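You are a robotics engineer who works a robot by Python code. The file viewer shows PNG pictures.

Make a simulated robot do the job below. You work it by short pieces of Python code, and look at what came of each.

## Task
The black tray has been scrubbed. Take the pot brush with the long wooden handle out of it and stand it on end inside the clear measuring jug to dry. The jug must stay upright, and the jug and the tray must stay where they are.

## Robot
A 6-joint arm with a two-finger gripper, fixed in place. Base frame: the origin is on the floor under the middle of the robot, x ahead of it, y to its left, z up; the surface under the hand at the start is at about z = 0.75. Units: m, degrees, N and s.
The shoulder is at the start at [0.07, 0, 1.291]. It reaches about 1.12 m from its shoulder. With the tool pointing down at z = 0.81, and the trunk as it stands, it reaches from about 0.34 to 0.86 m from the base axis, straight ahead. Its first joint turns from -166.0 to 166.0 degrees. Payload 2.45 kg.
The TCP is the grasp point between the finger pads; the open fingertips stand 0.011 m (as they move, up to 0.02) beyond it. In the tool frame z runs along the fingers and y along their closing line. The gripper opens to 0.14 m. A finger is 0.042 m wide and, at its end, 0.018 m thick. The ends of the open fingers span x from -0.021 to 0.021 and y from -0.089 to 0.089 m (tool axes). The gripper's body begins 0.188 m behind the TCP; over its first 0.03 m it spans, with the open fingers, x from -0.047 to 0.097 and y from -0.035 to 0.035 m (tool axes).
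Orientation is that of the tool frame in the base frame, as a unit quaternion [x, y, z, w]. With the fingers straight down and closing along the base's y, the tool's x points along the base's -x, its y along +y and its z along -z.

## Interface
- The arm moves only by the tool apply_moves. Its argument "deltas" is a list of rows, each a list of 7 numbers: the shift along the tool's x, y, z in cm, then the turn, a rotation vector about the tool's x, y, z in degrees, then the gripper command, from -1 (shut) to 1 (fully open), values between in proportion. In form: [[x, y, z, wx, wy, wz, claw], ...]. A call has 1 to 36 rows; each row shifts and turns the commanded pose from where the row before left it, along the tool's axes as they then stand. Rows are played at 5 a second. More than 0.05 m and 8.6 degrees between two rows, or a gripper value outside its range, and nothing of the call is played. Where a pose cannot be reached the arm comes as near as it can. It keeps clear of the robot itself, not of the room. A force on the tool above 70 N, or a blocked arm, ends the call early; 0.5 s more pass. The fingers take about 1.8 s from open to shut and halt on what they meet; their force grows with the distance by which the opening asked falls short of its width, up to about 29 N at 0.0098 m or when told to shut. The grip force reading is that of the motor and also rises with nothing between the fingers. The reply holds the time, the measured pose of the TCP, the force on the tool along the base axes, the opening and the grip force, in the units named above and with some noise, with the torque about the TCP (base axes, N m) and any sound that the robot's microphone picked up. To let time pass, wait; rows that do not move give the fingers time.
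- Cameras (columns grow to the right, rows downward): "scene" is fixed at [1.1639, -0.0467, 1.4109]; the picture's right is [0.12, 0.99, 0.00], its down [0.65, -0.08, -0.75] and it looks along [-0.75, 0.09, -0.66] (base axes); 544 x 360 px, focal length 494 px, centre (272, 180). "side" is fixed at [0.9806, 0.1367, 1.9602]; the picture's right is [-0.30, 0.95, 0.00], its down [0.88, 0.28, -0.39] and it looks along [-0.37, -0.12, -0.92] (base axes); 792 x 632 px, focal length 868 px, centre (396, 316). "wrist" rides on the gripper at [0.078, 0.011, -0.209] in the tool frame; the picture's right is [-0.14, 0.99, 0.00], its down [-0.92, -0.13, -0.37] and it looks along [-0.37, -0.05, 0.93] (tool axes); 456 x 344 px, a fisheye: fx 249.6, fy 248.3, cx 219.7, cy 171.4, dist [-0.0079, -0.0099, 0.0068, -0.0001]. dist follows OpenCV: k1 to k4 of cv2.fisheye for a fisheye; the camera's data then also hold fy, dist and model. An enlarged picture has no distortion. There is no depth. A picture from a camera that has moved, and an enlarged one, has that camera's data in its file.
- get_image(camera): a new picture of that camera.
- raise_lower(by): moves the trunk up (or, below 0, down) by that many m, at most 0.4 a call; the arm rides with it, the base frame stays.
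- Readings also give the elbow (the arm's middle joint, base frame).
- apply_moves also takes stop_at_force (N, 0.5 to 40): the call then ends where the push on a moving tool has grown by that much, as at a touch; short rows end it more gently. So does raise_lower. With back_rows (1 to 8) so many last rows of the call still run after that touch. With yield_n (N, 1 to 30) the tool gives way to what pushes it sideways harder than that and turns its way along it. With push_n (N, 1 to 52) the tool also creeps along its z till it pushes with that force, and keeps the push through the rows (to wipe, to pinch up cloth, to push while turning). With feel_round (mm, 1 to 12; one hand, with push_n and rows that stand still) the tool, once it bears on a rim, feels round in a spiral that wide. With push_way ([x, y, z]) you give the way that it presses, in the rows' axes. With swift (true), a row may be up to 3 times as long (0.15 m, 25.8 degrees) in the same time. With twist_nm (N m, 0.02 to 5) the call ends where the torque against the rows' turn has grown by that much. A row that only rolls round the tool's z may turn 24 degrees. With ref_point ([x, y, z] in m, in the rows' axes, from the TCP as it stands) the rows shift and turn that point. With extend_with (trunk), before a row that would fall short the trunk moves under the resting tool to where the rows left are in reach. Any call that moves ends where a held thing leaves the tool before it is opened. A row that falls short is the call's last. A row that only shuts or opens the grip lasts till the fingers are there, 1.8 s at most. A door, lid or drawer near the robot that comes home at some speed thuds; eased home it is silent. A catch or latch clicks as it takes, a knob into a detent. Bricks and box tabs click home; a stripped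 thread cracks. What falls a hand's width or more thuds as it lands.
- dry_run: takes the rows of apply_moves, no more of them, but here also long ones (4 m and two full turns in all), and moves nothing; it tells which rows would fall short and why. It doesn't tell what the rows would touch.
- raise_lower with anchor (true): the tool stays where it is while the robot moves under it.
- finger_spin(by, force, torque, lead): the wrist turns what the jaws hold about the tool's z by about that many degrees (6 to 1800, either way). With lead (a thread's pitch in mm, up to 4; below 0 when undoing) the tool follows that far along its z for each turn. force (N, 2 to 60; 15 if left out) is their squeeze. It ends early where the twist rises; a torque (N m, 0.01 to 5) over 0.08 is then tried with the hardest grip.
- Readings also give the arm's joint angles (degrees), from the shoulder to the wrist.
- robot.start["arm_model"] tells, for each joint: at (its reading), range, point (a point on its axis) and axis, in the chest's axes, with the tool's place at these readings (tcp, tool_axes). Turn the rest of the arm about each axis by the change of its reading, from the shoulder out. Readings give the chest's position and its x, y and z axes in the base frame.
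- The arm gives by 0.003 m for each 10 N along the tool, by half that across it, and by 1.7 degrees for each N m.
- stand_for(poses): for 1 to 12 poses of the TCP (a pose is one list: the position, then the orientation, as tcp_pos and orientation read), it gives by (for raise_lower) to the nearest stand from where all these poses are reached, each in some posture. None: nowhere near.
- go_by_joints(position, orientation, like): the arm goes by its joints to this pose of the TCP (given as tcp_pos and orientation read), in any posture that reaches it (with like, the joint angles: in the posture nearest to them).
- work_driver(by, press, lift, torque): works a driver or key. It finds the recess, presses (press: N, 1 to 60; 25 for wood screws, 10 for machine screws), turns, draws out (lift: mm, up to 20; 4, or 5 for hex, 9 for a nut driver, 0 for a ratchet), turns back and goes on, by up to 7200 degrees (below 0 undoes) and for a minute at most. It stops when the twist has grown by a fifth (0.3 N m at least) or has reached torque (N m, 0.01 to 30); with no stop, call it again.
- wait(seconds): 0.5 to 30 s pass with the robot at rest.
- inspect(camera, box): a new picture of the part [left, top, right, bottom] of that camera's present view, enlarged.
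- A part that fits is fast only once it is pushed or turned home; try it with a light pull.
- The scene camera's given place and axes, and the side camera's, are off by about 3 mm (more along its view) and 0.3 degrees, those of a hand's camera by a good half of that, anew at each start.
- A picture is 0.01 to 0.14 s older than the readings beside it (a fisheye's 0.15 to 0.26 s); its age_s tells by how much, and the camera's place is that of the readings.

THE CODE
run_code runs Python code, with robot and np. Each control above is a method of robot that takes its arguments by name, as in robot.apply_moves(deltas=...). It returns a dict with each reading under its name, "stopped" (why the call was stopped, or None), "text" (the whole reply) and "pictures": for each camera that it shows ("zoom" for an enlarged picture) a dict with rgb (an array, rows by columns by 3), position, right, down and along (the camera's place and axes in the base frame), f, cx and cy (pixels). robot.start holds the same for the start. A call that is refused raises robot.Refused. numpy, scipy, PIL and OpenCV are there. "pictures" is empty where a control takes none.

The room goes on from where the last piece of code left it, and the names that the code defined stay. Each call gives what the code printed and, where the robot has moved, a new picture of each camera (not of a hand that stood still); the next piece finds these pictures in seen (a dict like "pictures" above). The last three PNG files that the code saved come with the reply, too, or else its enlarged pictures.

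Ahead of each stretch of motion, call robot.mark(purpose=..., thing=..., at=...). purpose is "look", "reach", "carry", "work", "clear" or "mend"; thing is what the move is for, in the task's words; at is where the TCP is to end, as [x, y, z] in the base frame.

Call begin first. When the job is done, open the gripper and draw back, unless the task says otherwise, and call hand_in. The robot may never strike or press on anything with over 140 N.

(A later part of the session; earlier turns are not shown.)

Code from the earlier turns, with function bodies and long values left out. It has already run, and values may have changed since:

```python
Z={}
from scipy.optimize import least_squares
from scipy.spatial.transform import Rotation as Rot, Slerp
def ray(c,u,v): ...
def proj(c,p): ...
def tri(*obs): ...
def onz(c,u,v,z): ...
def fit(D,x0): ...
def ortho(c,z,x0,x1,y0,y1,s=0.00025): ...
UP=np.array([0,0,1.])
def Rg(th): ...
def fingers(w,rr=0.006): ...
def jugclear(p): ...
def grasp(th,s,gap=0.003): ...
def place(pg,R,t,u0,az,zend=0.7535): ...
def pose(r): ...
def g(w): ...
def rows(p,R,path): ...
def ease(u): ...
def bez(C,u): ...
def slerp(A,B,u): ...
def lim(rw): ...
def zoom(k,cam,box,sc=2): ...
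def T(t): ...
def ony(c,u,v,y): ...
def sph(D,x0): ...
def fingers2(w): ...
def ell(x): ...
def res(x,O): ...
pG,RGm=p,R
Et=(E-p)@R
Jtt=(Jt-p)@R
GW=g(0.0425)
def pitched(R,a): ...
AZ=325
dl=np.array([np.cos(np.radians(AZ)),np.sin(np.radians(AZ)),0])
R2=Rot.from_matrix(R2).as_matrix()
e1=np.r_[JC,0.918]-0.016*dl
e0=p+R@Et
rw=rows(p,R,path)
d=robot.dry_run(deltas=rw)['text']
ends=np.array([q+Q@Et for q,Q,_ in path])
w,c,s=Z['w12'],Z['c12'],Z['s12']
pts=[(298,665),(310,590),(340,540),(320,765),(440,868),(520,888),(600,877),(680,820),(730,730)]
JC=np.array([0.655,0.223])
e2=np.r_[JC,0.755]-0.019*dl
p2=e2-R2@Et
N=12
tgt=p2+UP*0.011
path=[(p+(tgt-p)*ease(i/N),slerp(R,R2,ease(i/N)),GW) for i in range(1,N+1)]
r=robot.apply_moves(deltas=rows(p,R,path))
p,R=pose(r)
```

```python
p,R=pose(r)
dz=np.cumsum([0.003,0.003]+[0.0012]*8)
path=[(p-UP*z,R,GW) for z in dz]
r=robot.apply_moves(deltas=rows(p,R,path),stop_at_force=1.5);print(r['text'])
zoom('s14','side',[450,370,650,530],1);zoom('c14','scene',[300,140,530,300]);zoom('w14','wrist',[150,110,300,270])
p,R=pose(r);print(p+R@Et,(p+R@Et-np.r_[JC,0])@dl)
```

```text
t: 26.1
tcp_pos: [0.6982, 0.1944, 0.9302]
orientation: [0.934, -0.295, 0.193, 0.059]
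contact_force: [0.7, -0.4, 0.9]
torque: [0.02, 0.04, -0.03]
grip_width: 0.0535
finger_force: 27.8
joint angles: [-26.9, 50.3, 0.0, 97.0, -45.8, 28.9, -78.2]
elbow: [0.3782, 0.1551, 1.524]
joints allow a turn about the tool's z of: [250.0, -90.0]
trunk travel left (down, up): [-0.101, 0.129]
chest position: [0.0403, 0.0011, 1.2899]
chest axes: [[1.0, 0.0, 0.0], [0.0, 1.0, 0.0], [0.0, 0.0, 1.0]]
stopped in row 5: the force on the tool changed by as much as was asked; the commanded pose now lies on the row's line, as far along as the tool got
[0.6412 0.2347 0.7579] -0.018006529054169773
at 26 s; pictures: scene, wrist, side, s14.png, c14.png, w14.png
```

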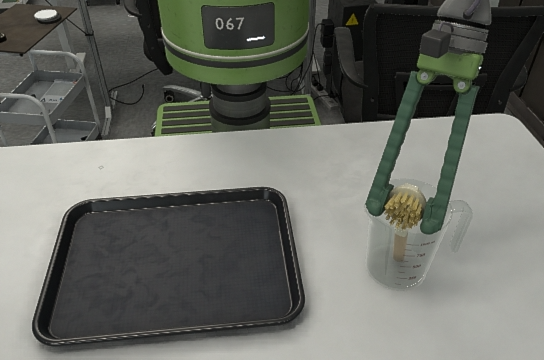

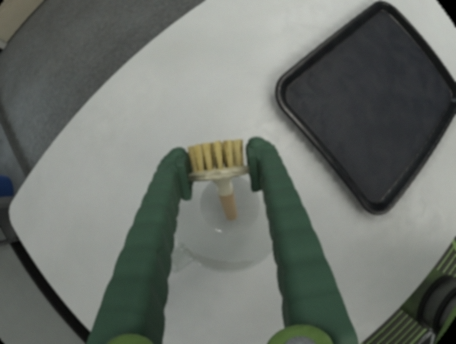

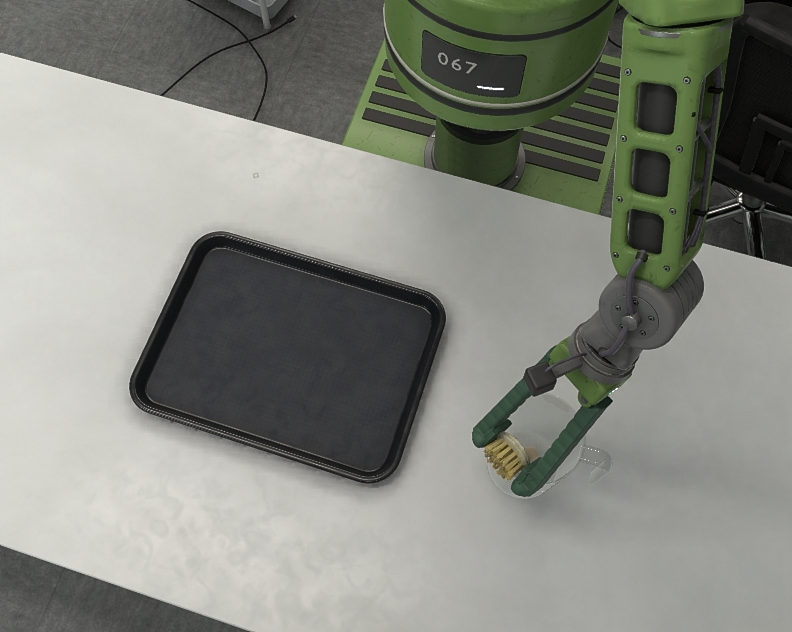

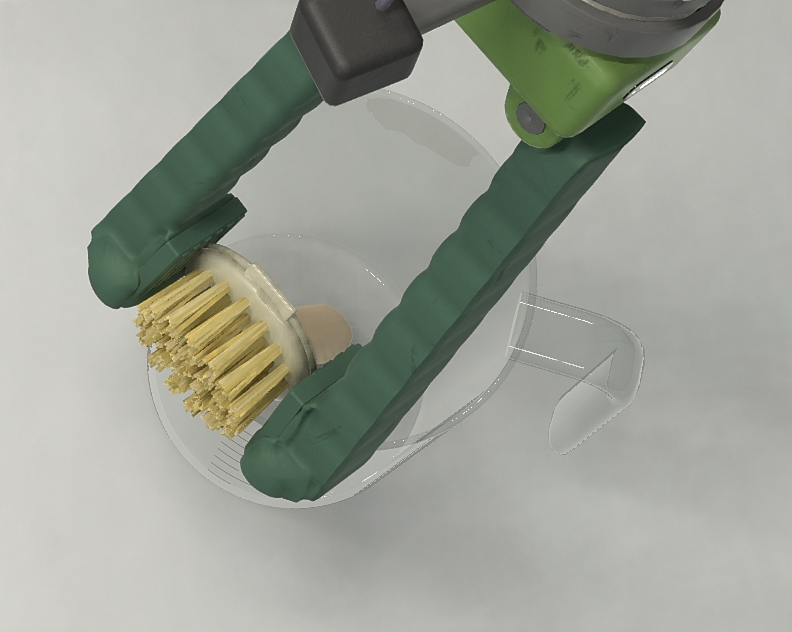

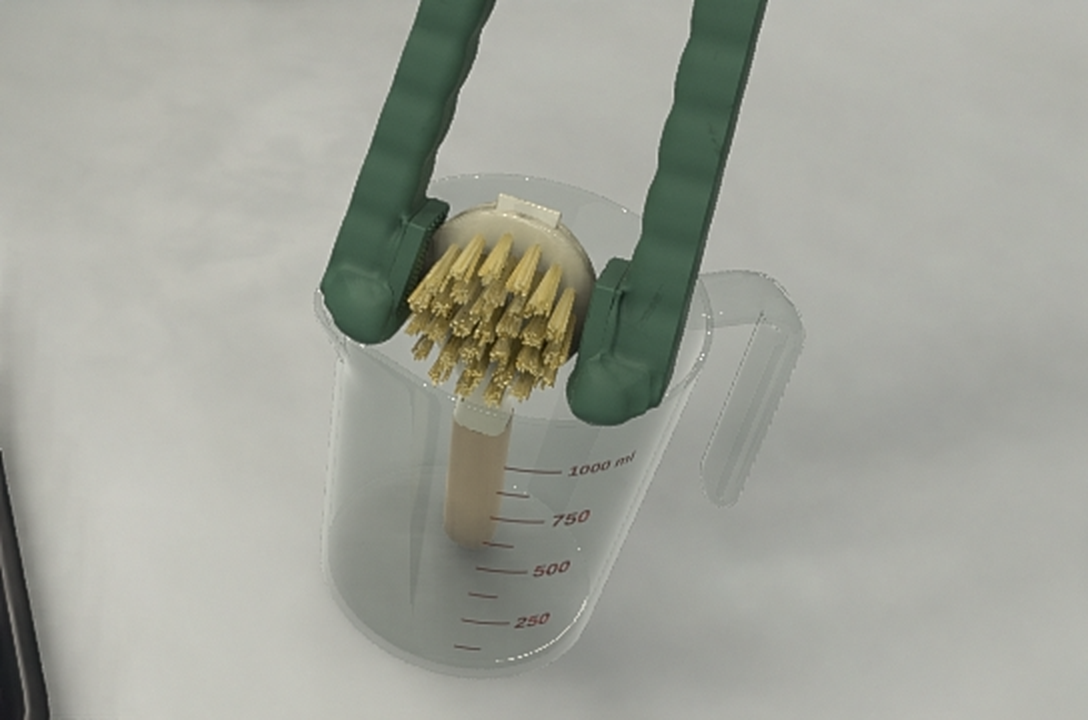

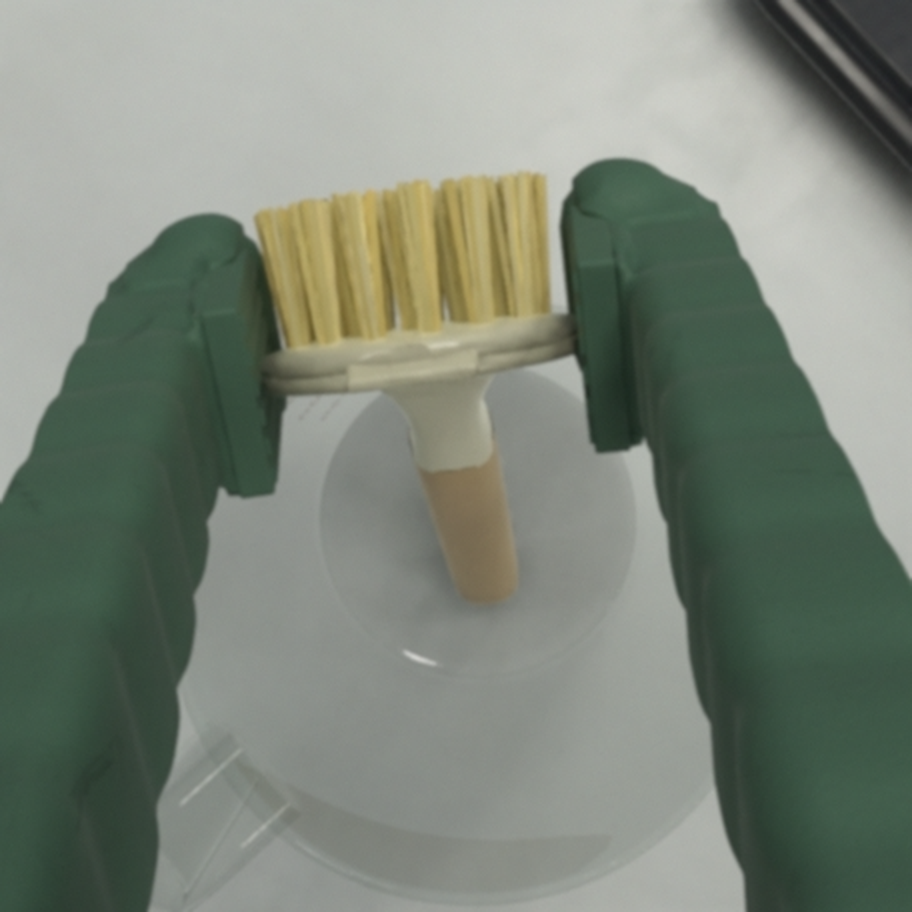

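```python
p,R=pose(r)
pend=p+UP*0.13-dl*0.05
robot.mark(purpose='clear',thing='pot brush with the long wooden handle',at=pend.tolist())
r=robot.apply_moves(deltas=[[0,0,0,0,0,0,g(w)] for w in (0.051,0.055,0.059,0.064,0.072,0.082)]);print(r['text'])
zoom('s15','side',[450,370,650,530],1);zoom('c15','scene',[300,140,530,300]);zoom('w15','wrist',[150,110,300,270])
```

```text
t: 28.1
tcp_pos: [0.6978, 0.1944, 0.9302]
orientation: [0.934, -0.294, 0.193, 0.062]
contact_force: [-0.1, -0.3, -0.3]
mean force: [0.09, 0.02, 0.13]
torque: [-0.01, 0.0, 0.05]
grip_width: 0.0826
finger_force: 0.0
joint angles: [-27.0, 50.4, 0.0, 96.8, -45.8, 29.4, -78.3]
elbow: [0.3783, 0.1559, 1.5247]
joints allow a turn about the tool's z of: [250.0, -90.0]
trunk travel left (down, up): [-0.101, 0.129]
chest position: [0.0403, 0.0011, 1.2899]
chest axes: [[1.0, 0.0, 0.0], [0.0, 1.0, 0.0], [0.0, 0.0, 1.0]]
at 28 s; pictures: scene, wrist, side, s15.png, c15.png, w15.png
```

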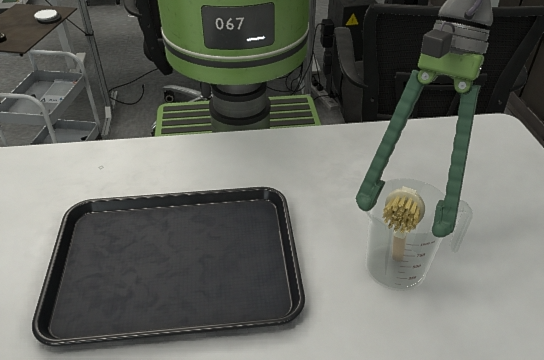

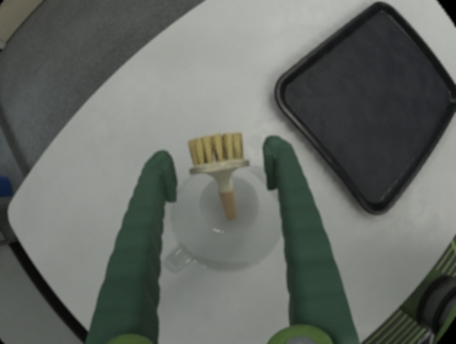

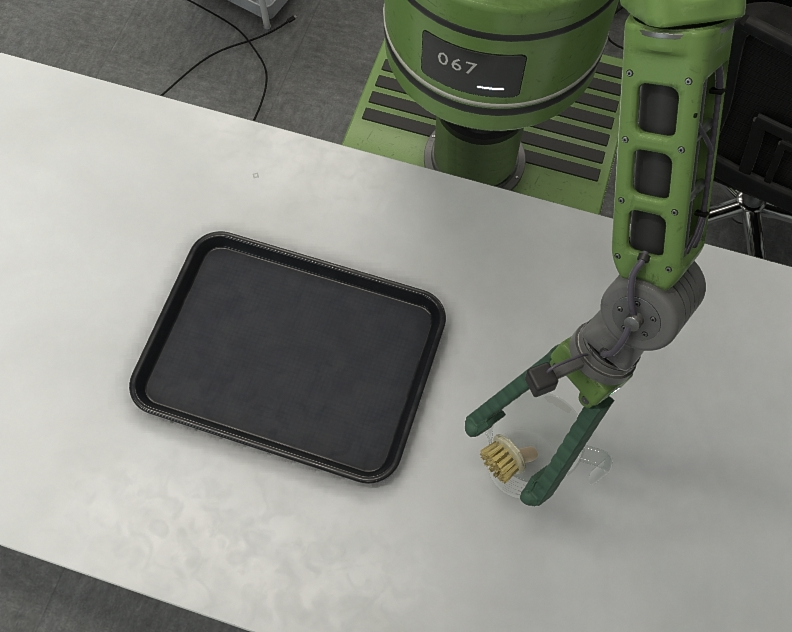

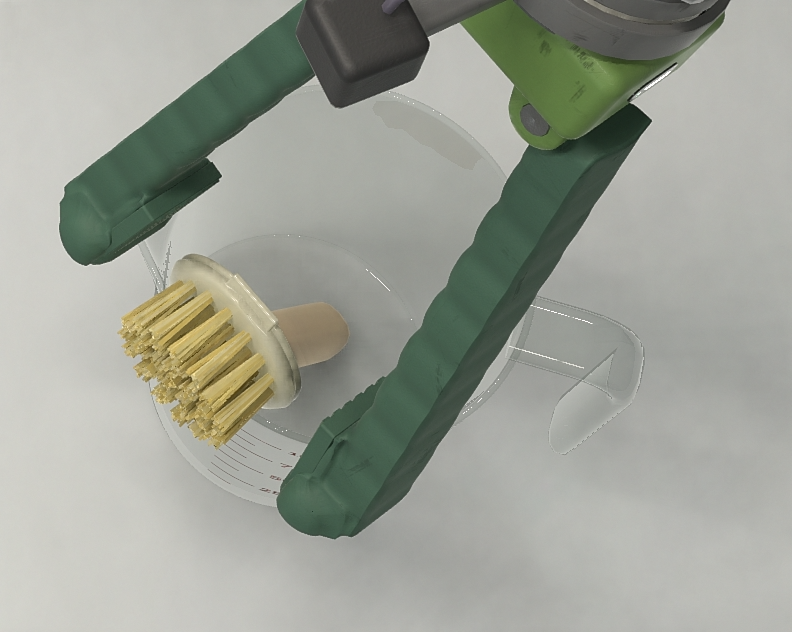

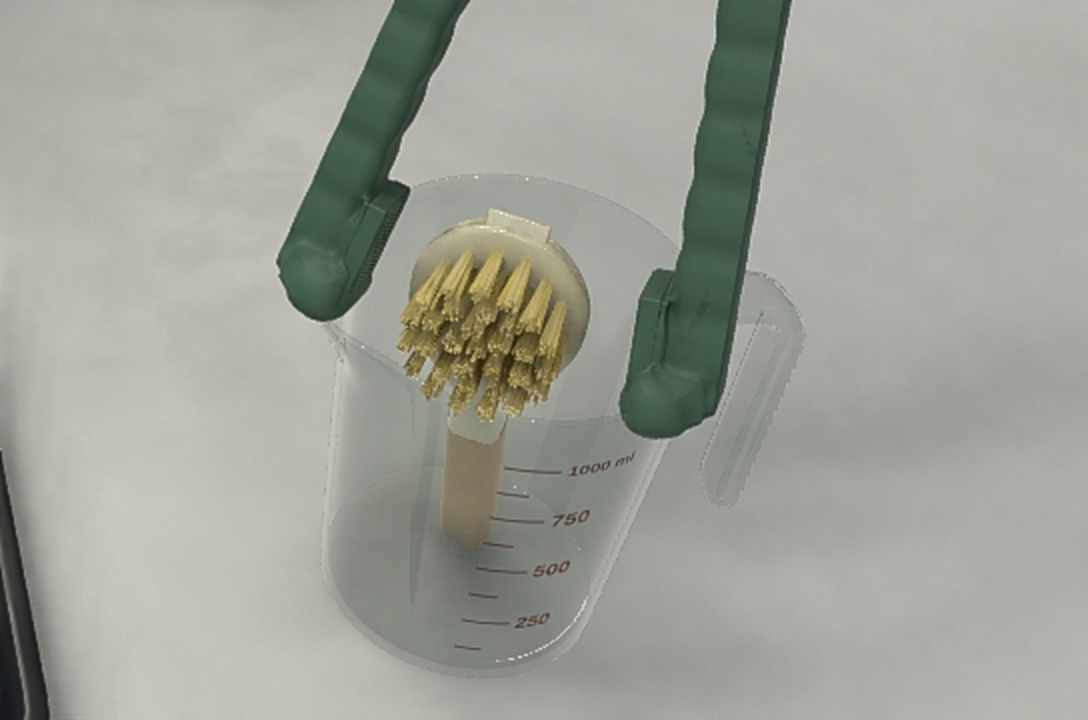

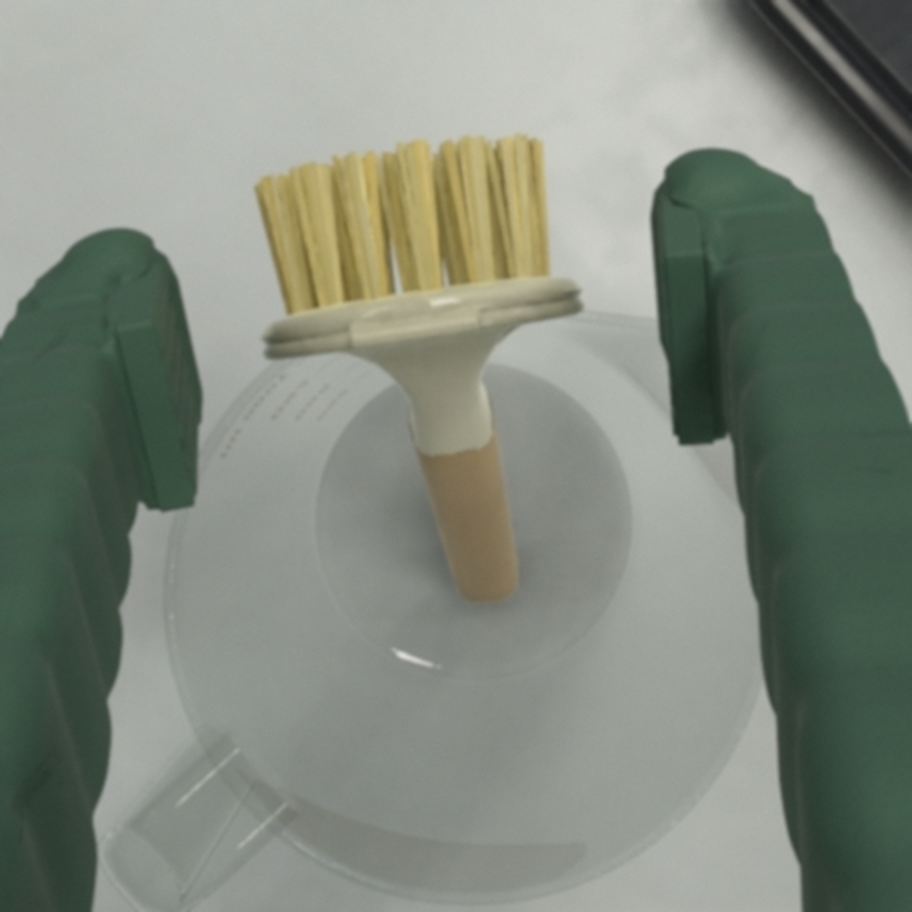

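```python
p,R=pose(r)
pend=p+UP*0.15-dl*0.06
robot.mark(purpose='clear',thing='pot brush with the long wooden handle',at=pend.tolist())
N=9
path=[(p+(pend-p)*ease(i/N),R,g(0.082+0.058*min(1,i/6))) for i in range(1,N+1)]
r=robot.apply_moves(deltas=rows(p,R,path));print(r['text'])
zoom('c16','scene',[330,170,510,300])
print(robot.wait(seconds=2)['text'])
zoom('c17','scene',[330,170,510,300]);zoom('s17','side',[465,380,625,510],1)
```

```text
t: 30.1
tcp_pos: [0.6485, 0.2281, 1.0819]
orientation: [0.933, -0.295, 0.194, 0.063]
contact_force: [-0.6, 0.7, 0.1]
torque: [-0.01, 0.02, -0.02]
grip_width: 0.1396
finger_force: 0.1
joint angles: [-32.5, 33.4, 0.0, 101.4, -34.2, 41.3, -87.1]
elbow: [0.2917, 0.1388, 1.6166]
joints allow a turn about the tool's z of: [260.0, -80.0]
trunk travel left (down, up): [-0.101, 0.129]
chest position: [0.0404, 0.0012, 1.2899]
chest axes: [[1.0, 0.0, -0.0001], [0.0, 1.0, -0.0001], [0.0001, 0.0001, 1.0]]
t: 32.1
tcp_pos: [0.6483, 0.2281, 1.0818]
orientation: [0.933, -0.296, 0.193, 0.064]
contact_force: [-0.1, -0.3, -0.2]
mean force: [0.07, -0.02, 0.24]
torque: [-0.01, -0.05, 0.0]
grip_width: 0.1396
finger_force: 0.0
joint angles: [-32.5, 33.4, 0.0, 101.3, -34.1, 41.5, -87.2]
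elbow: [0.2917, 0.1388, 1.6166]
trunk travel left (down, up): [-0.101, 0.129]
chest position: [0.0403, 0.0011, 1.2899]
chest axes: [[1.0, 0.0, 0.0], [0.0, 1.0, 0.0], [0.0, 0.0, 1.0]]
at 32 s; pictures: scene, wrist, side, c16.png, c17.png, s17.png
```

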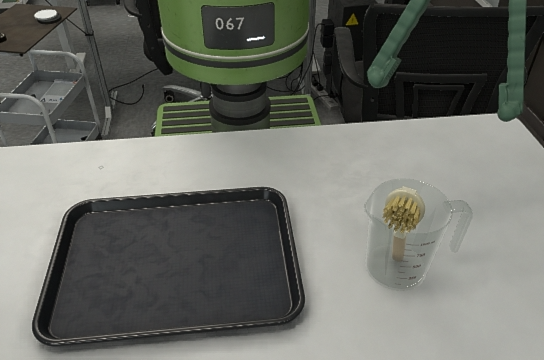

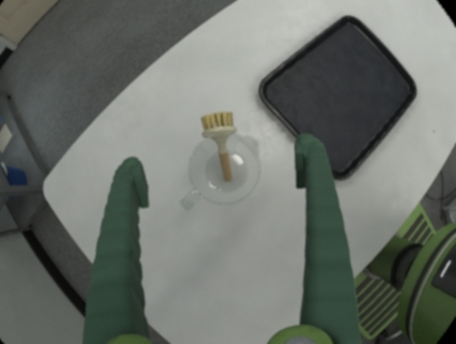

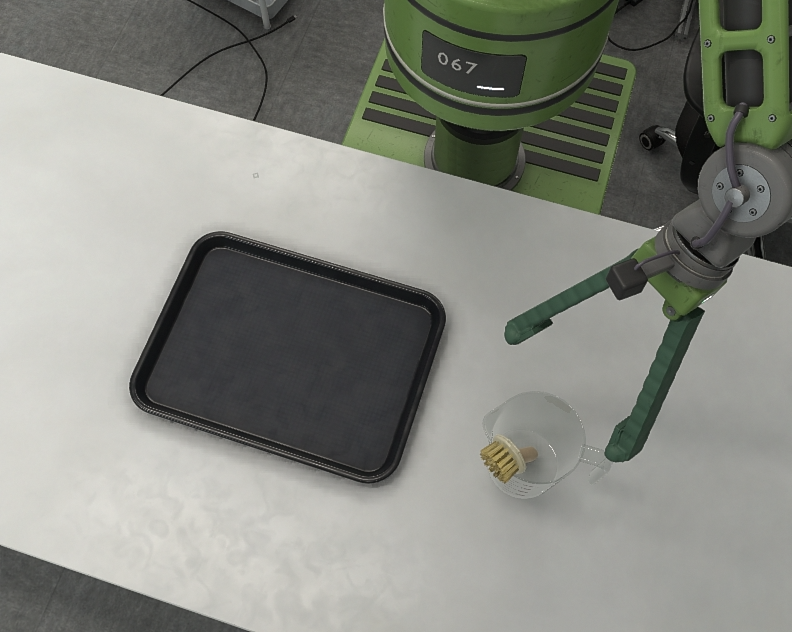

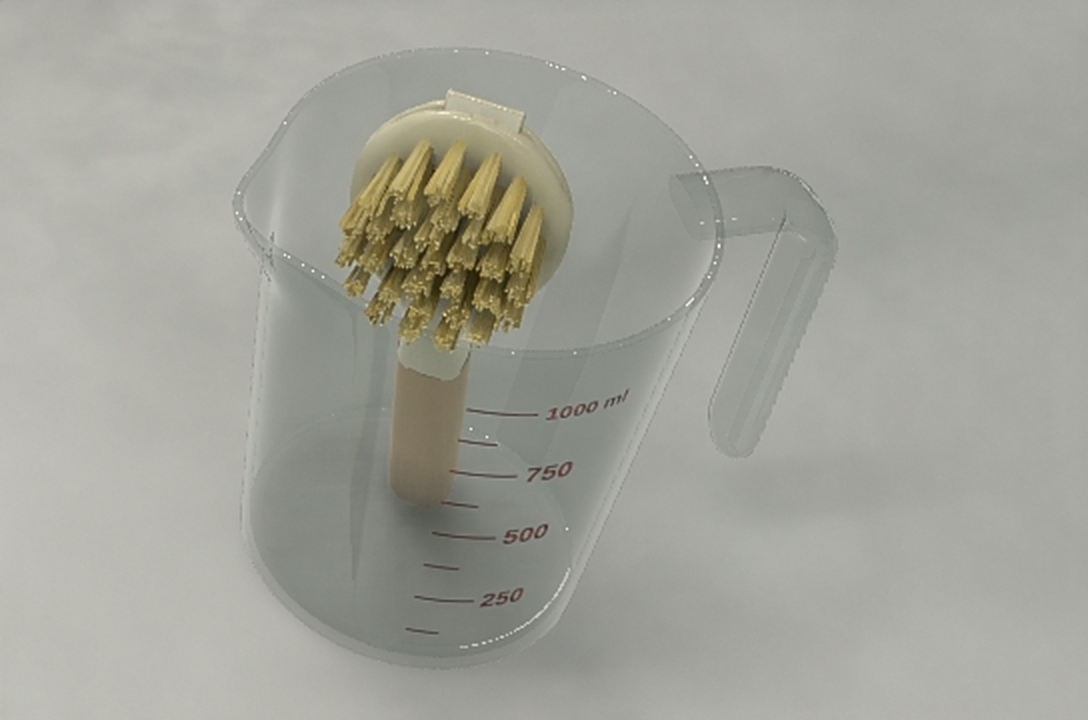

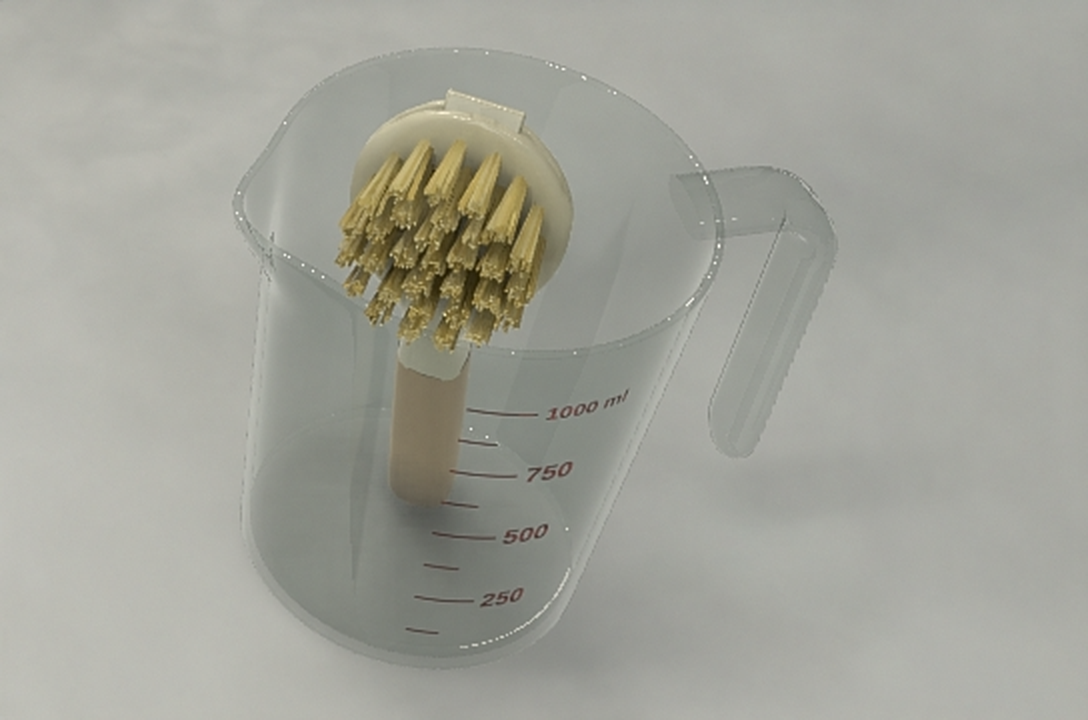

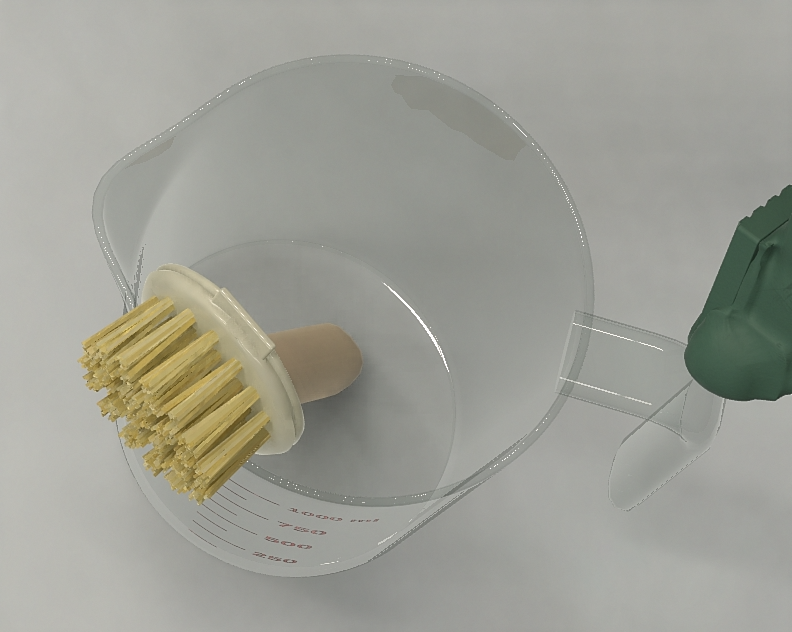

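Request:
hand_in()

```text
Handed in.
```

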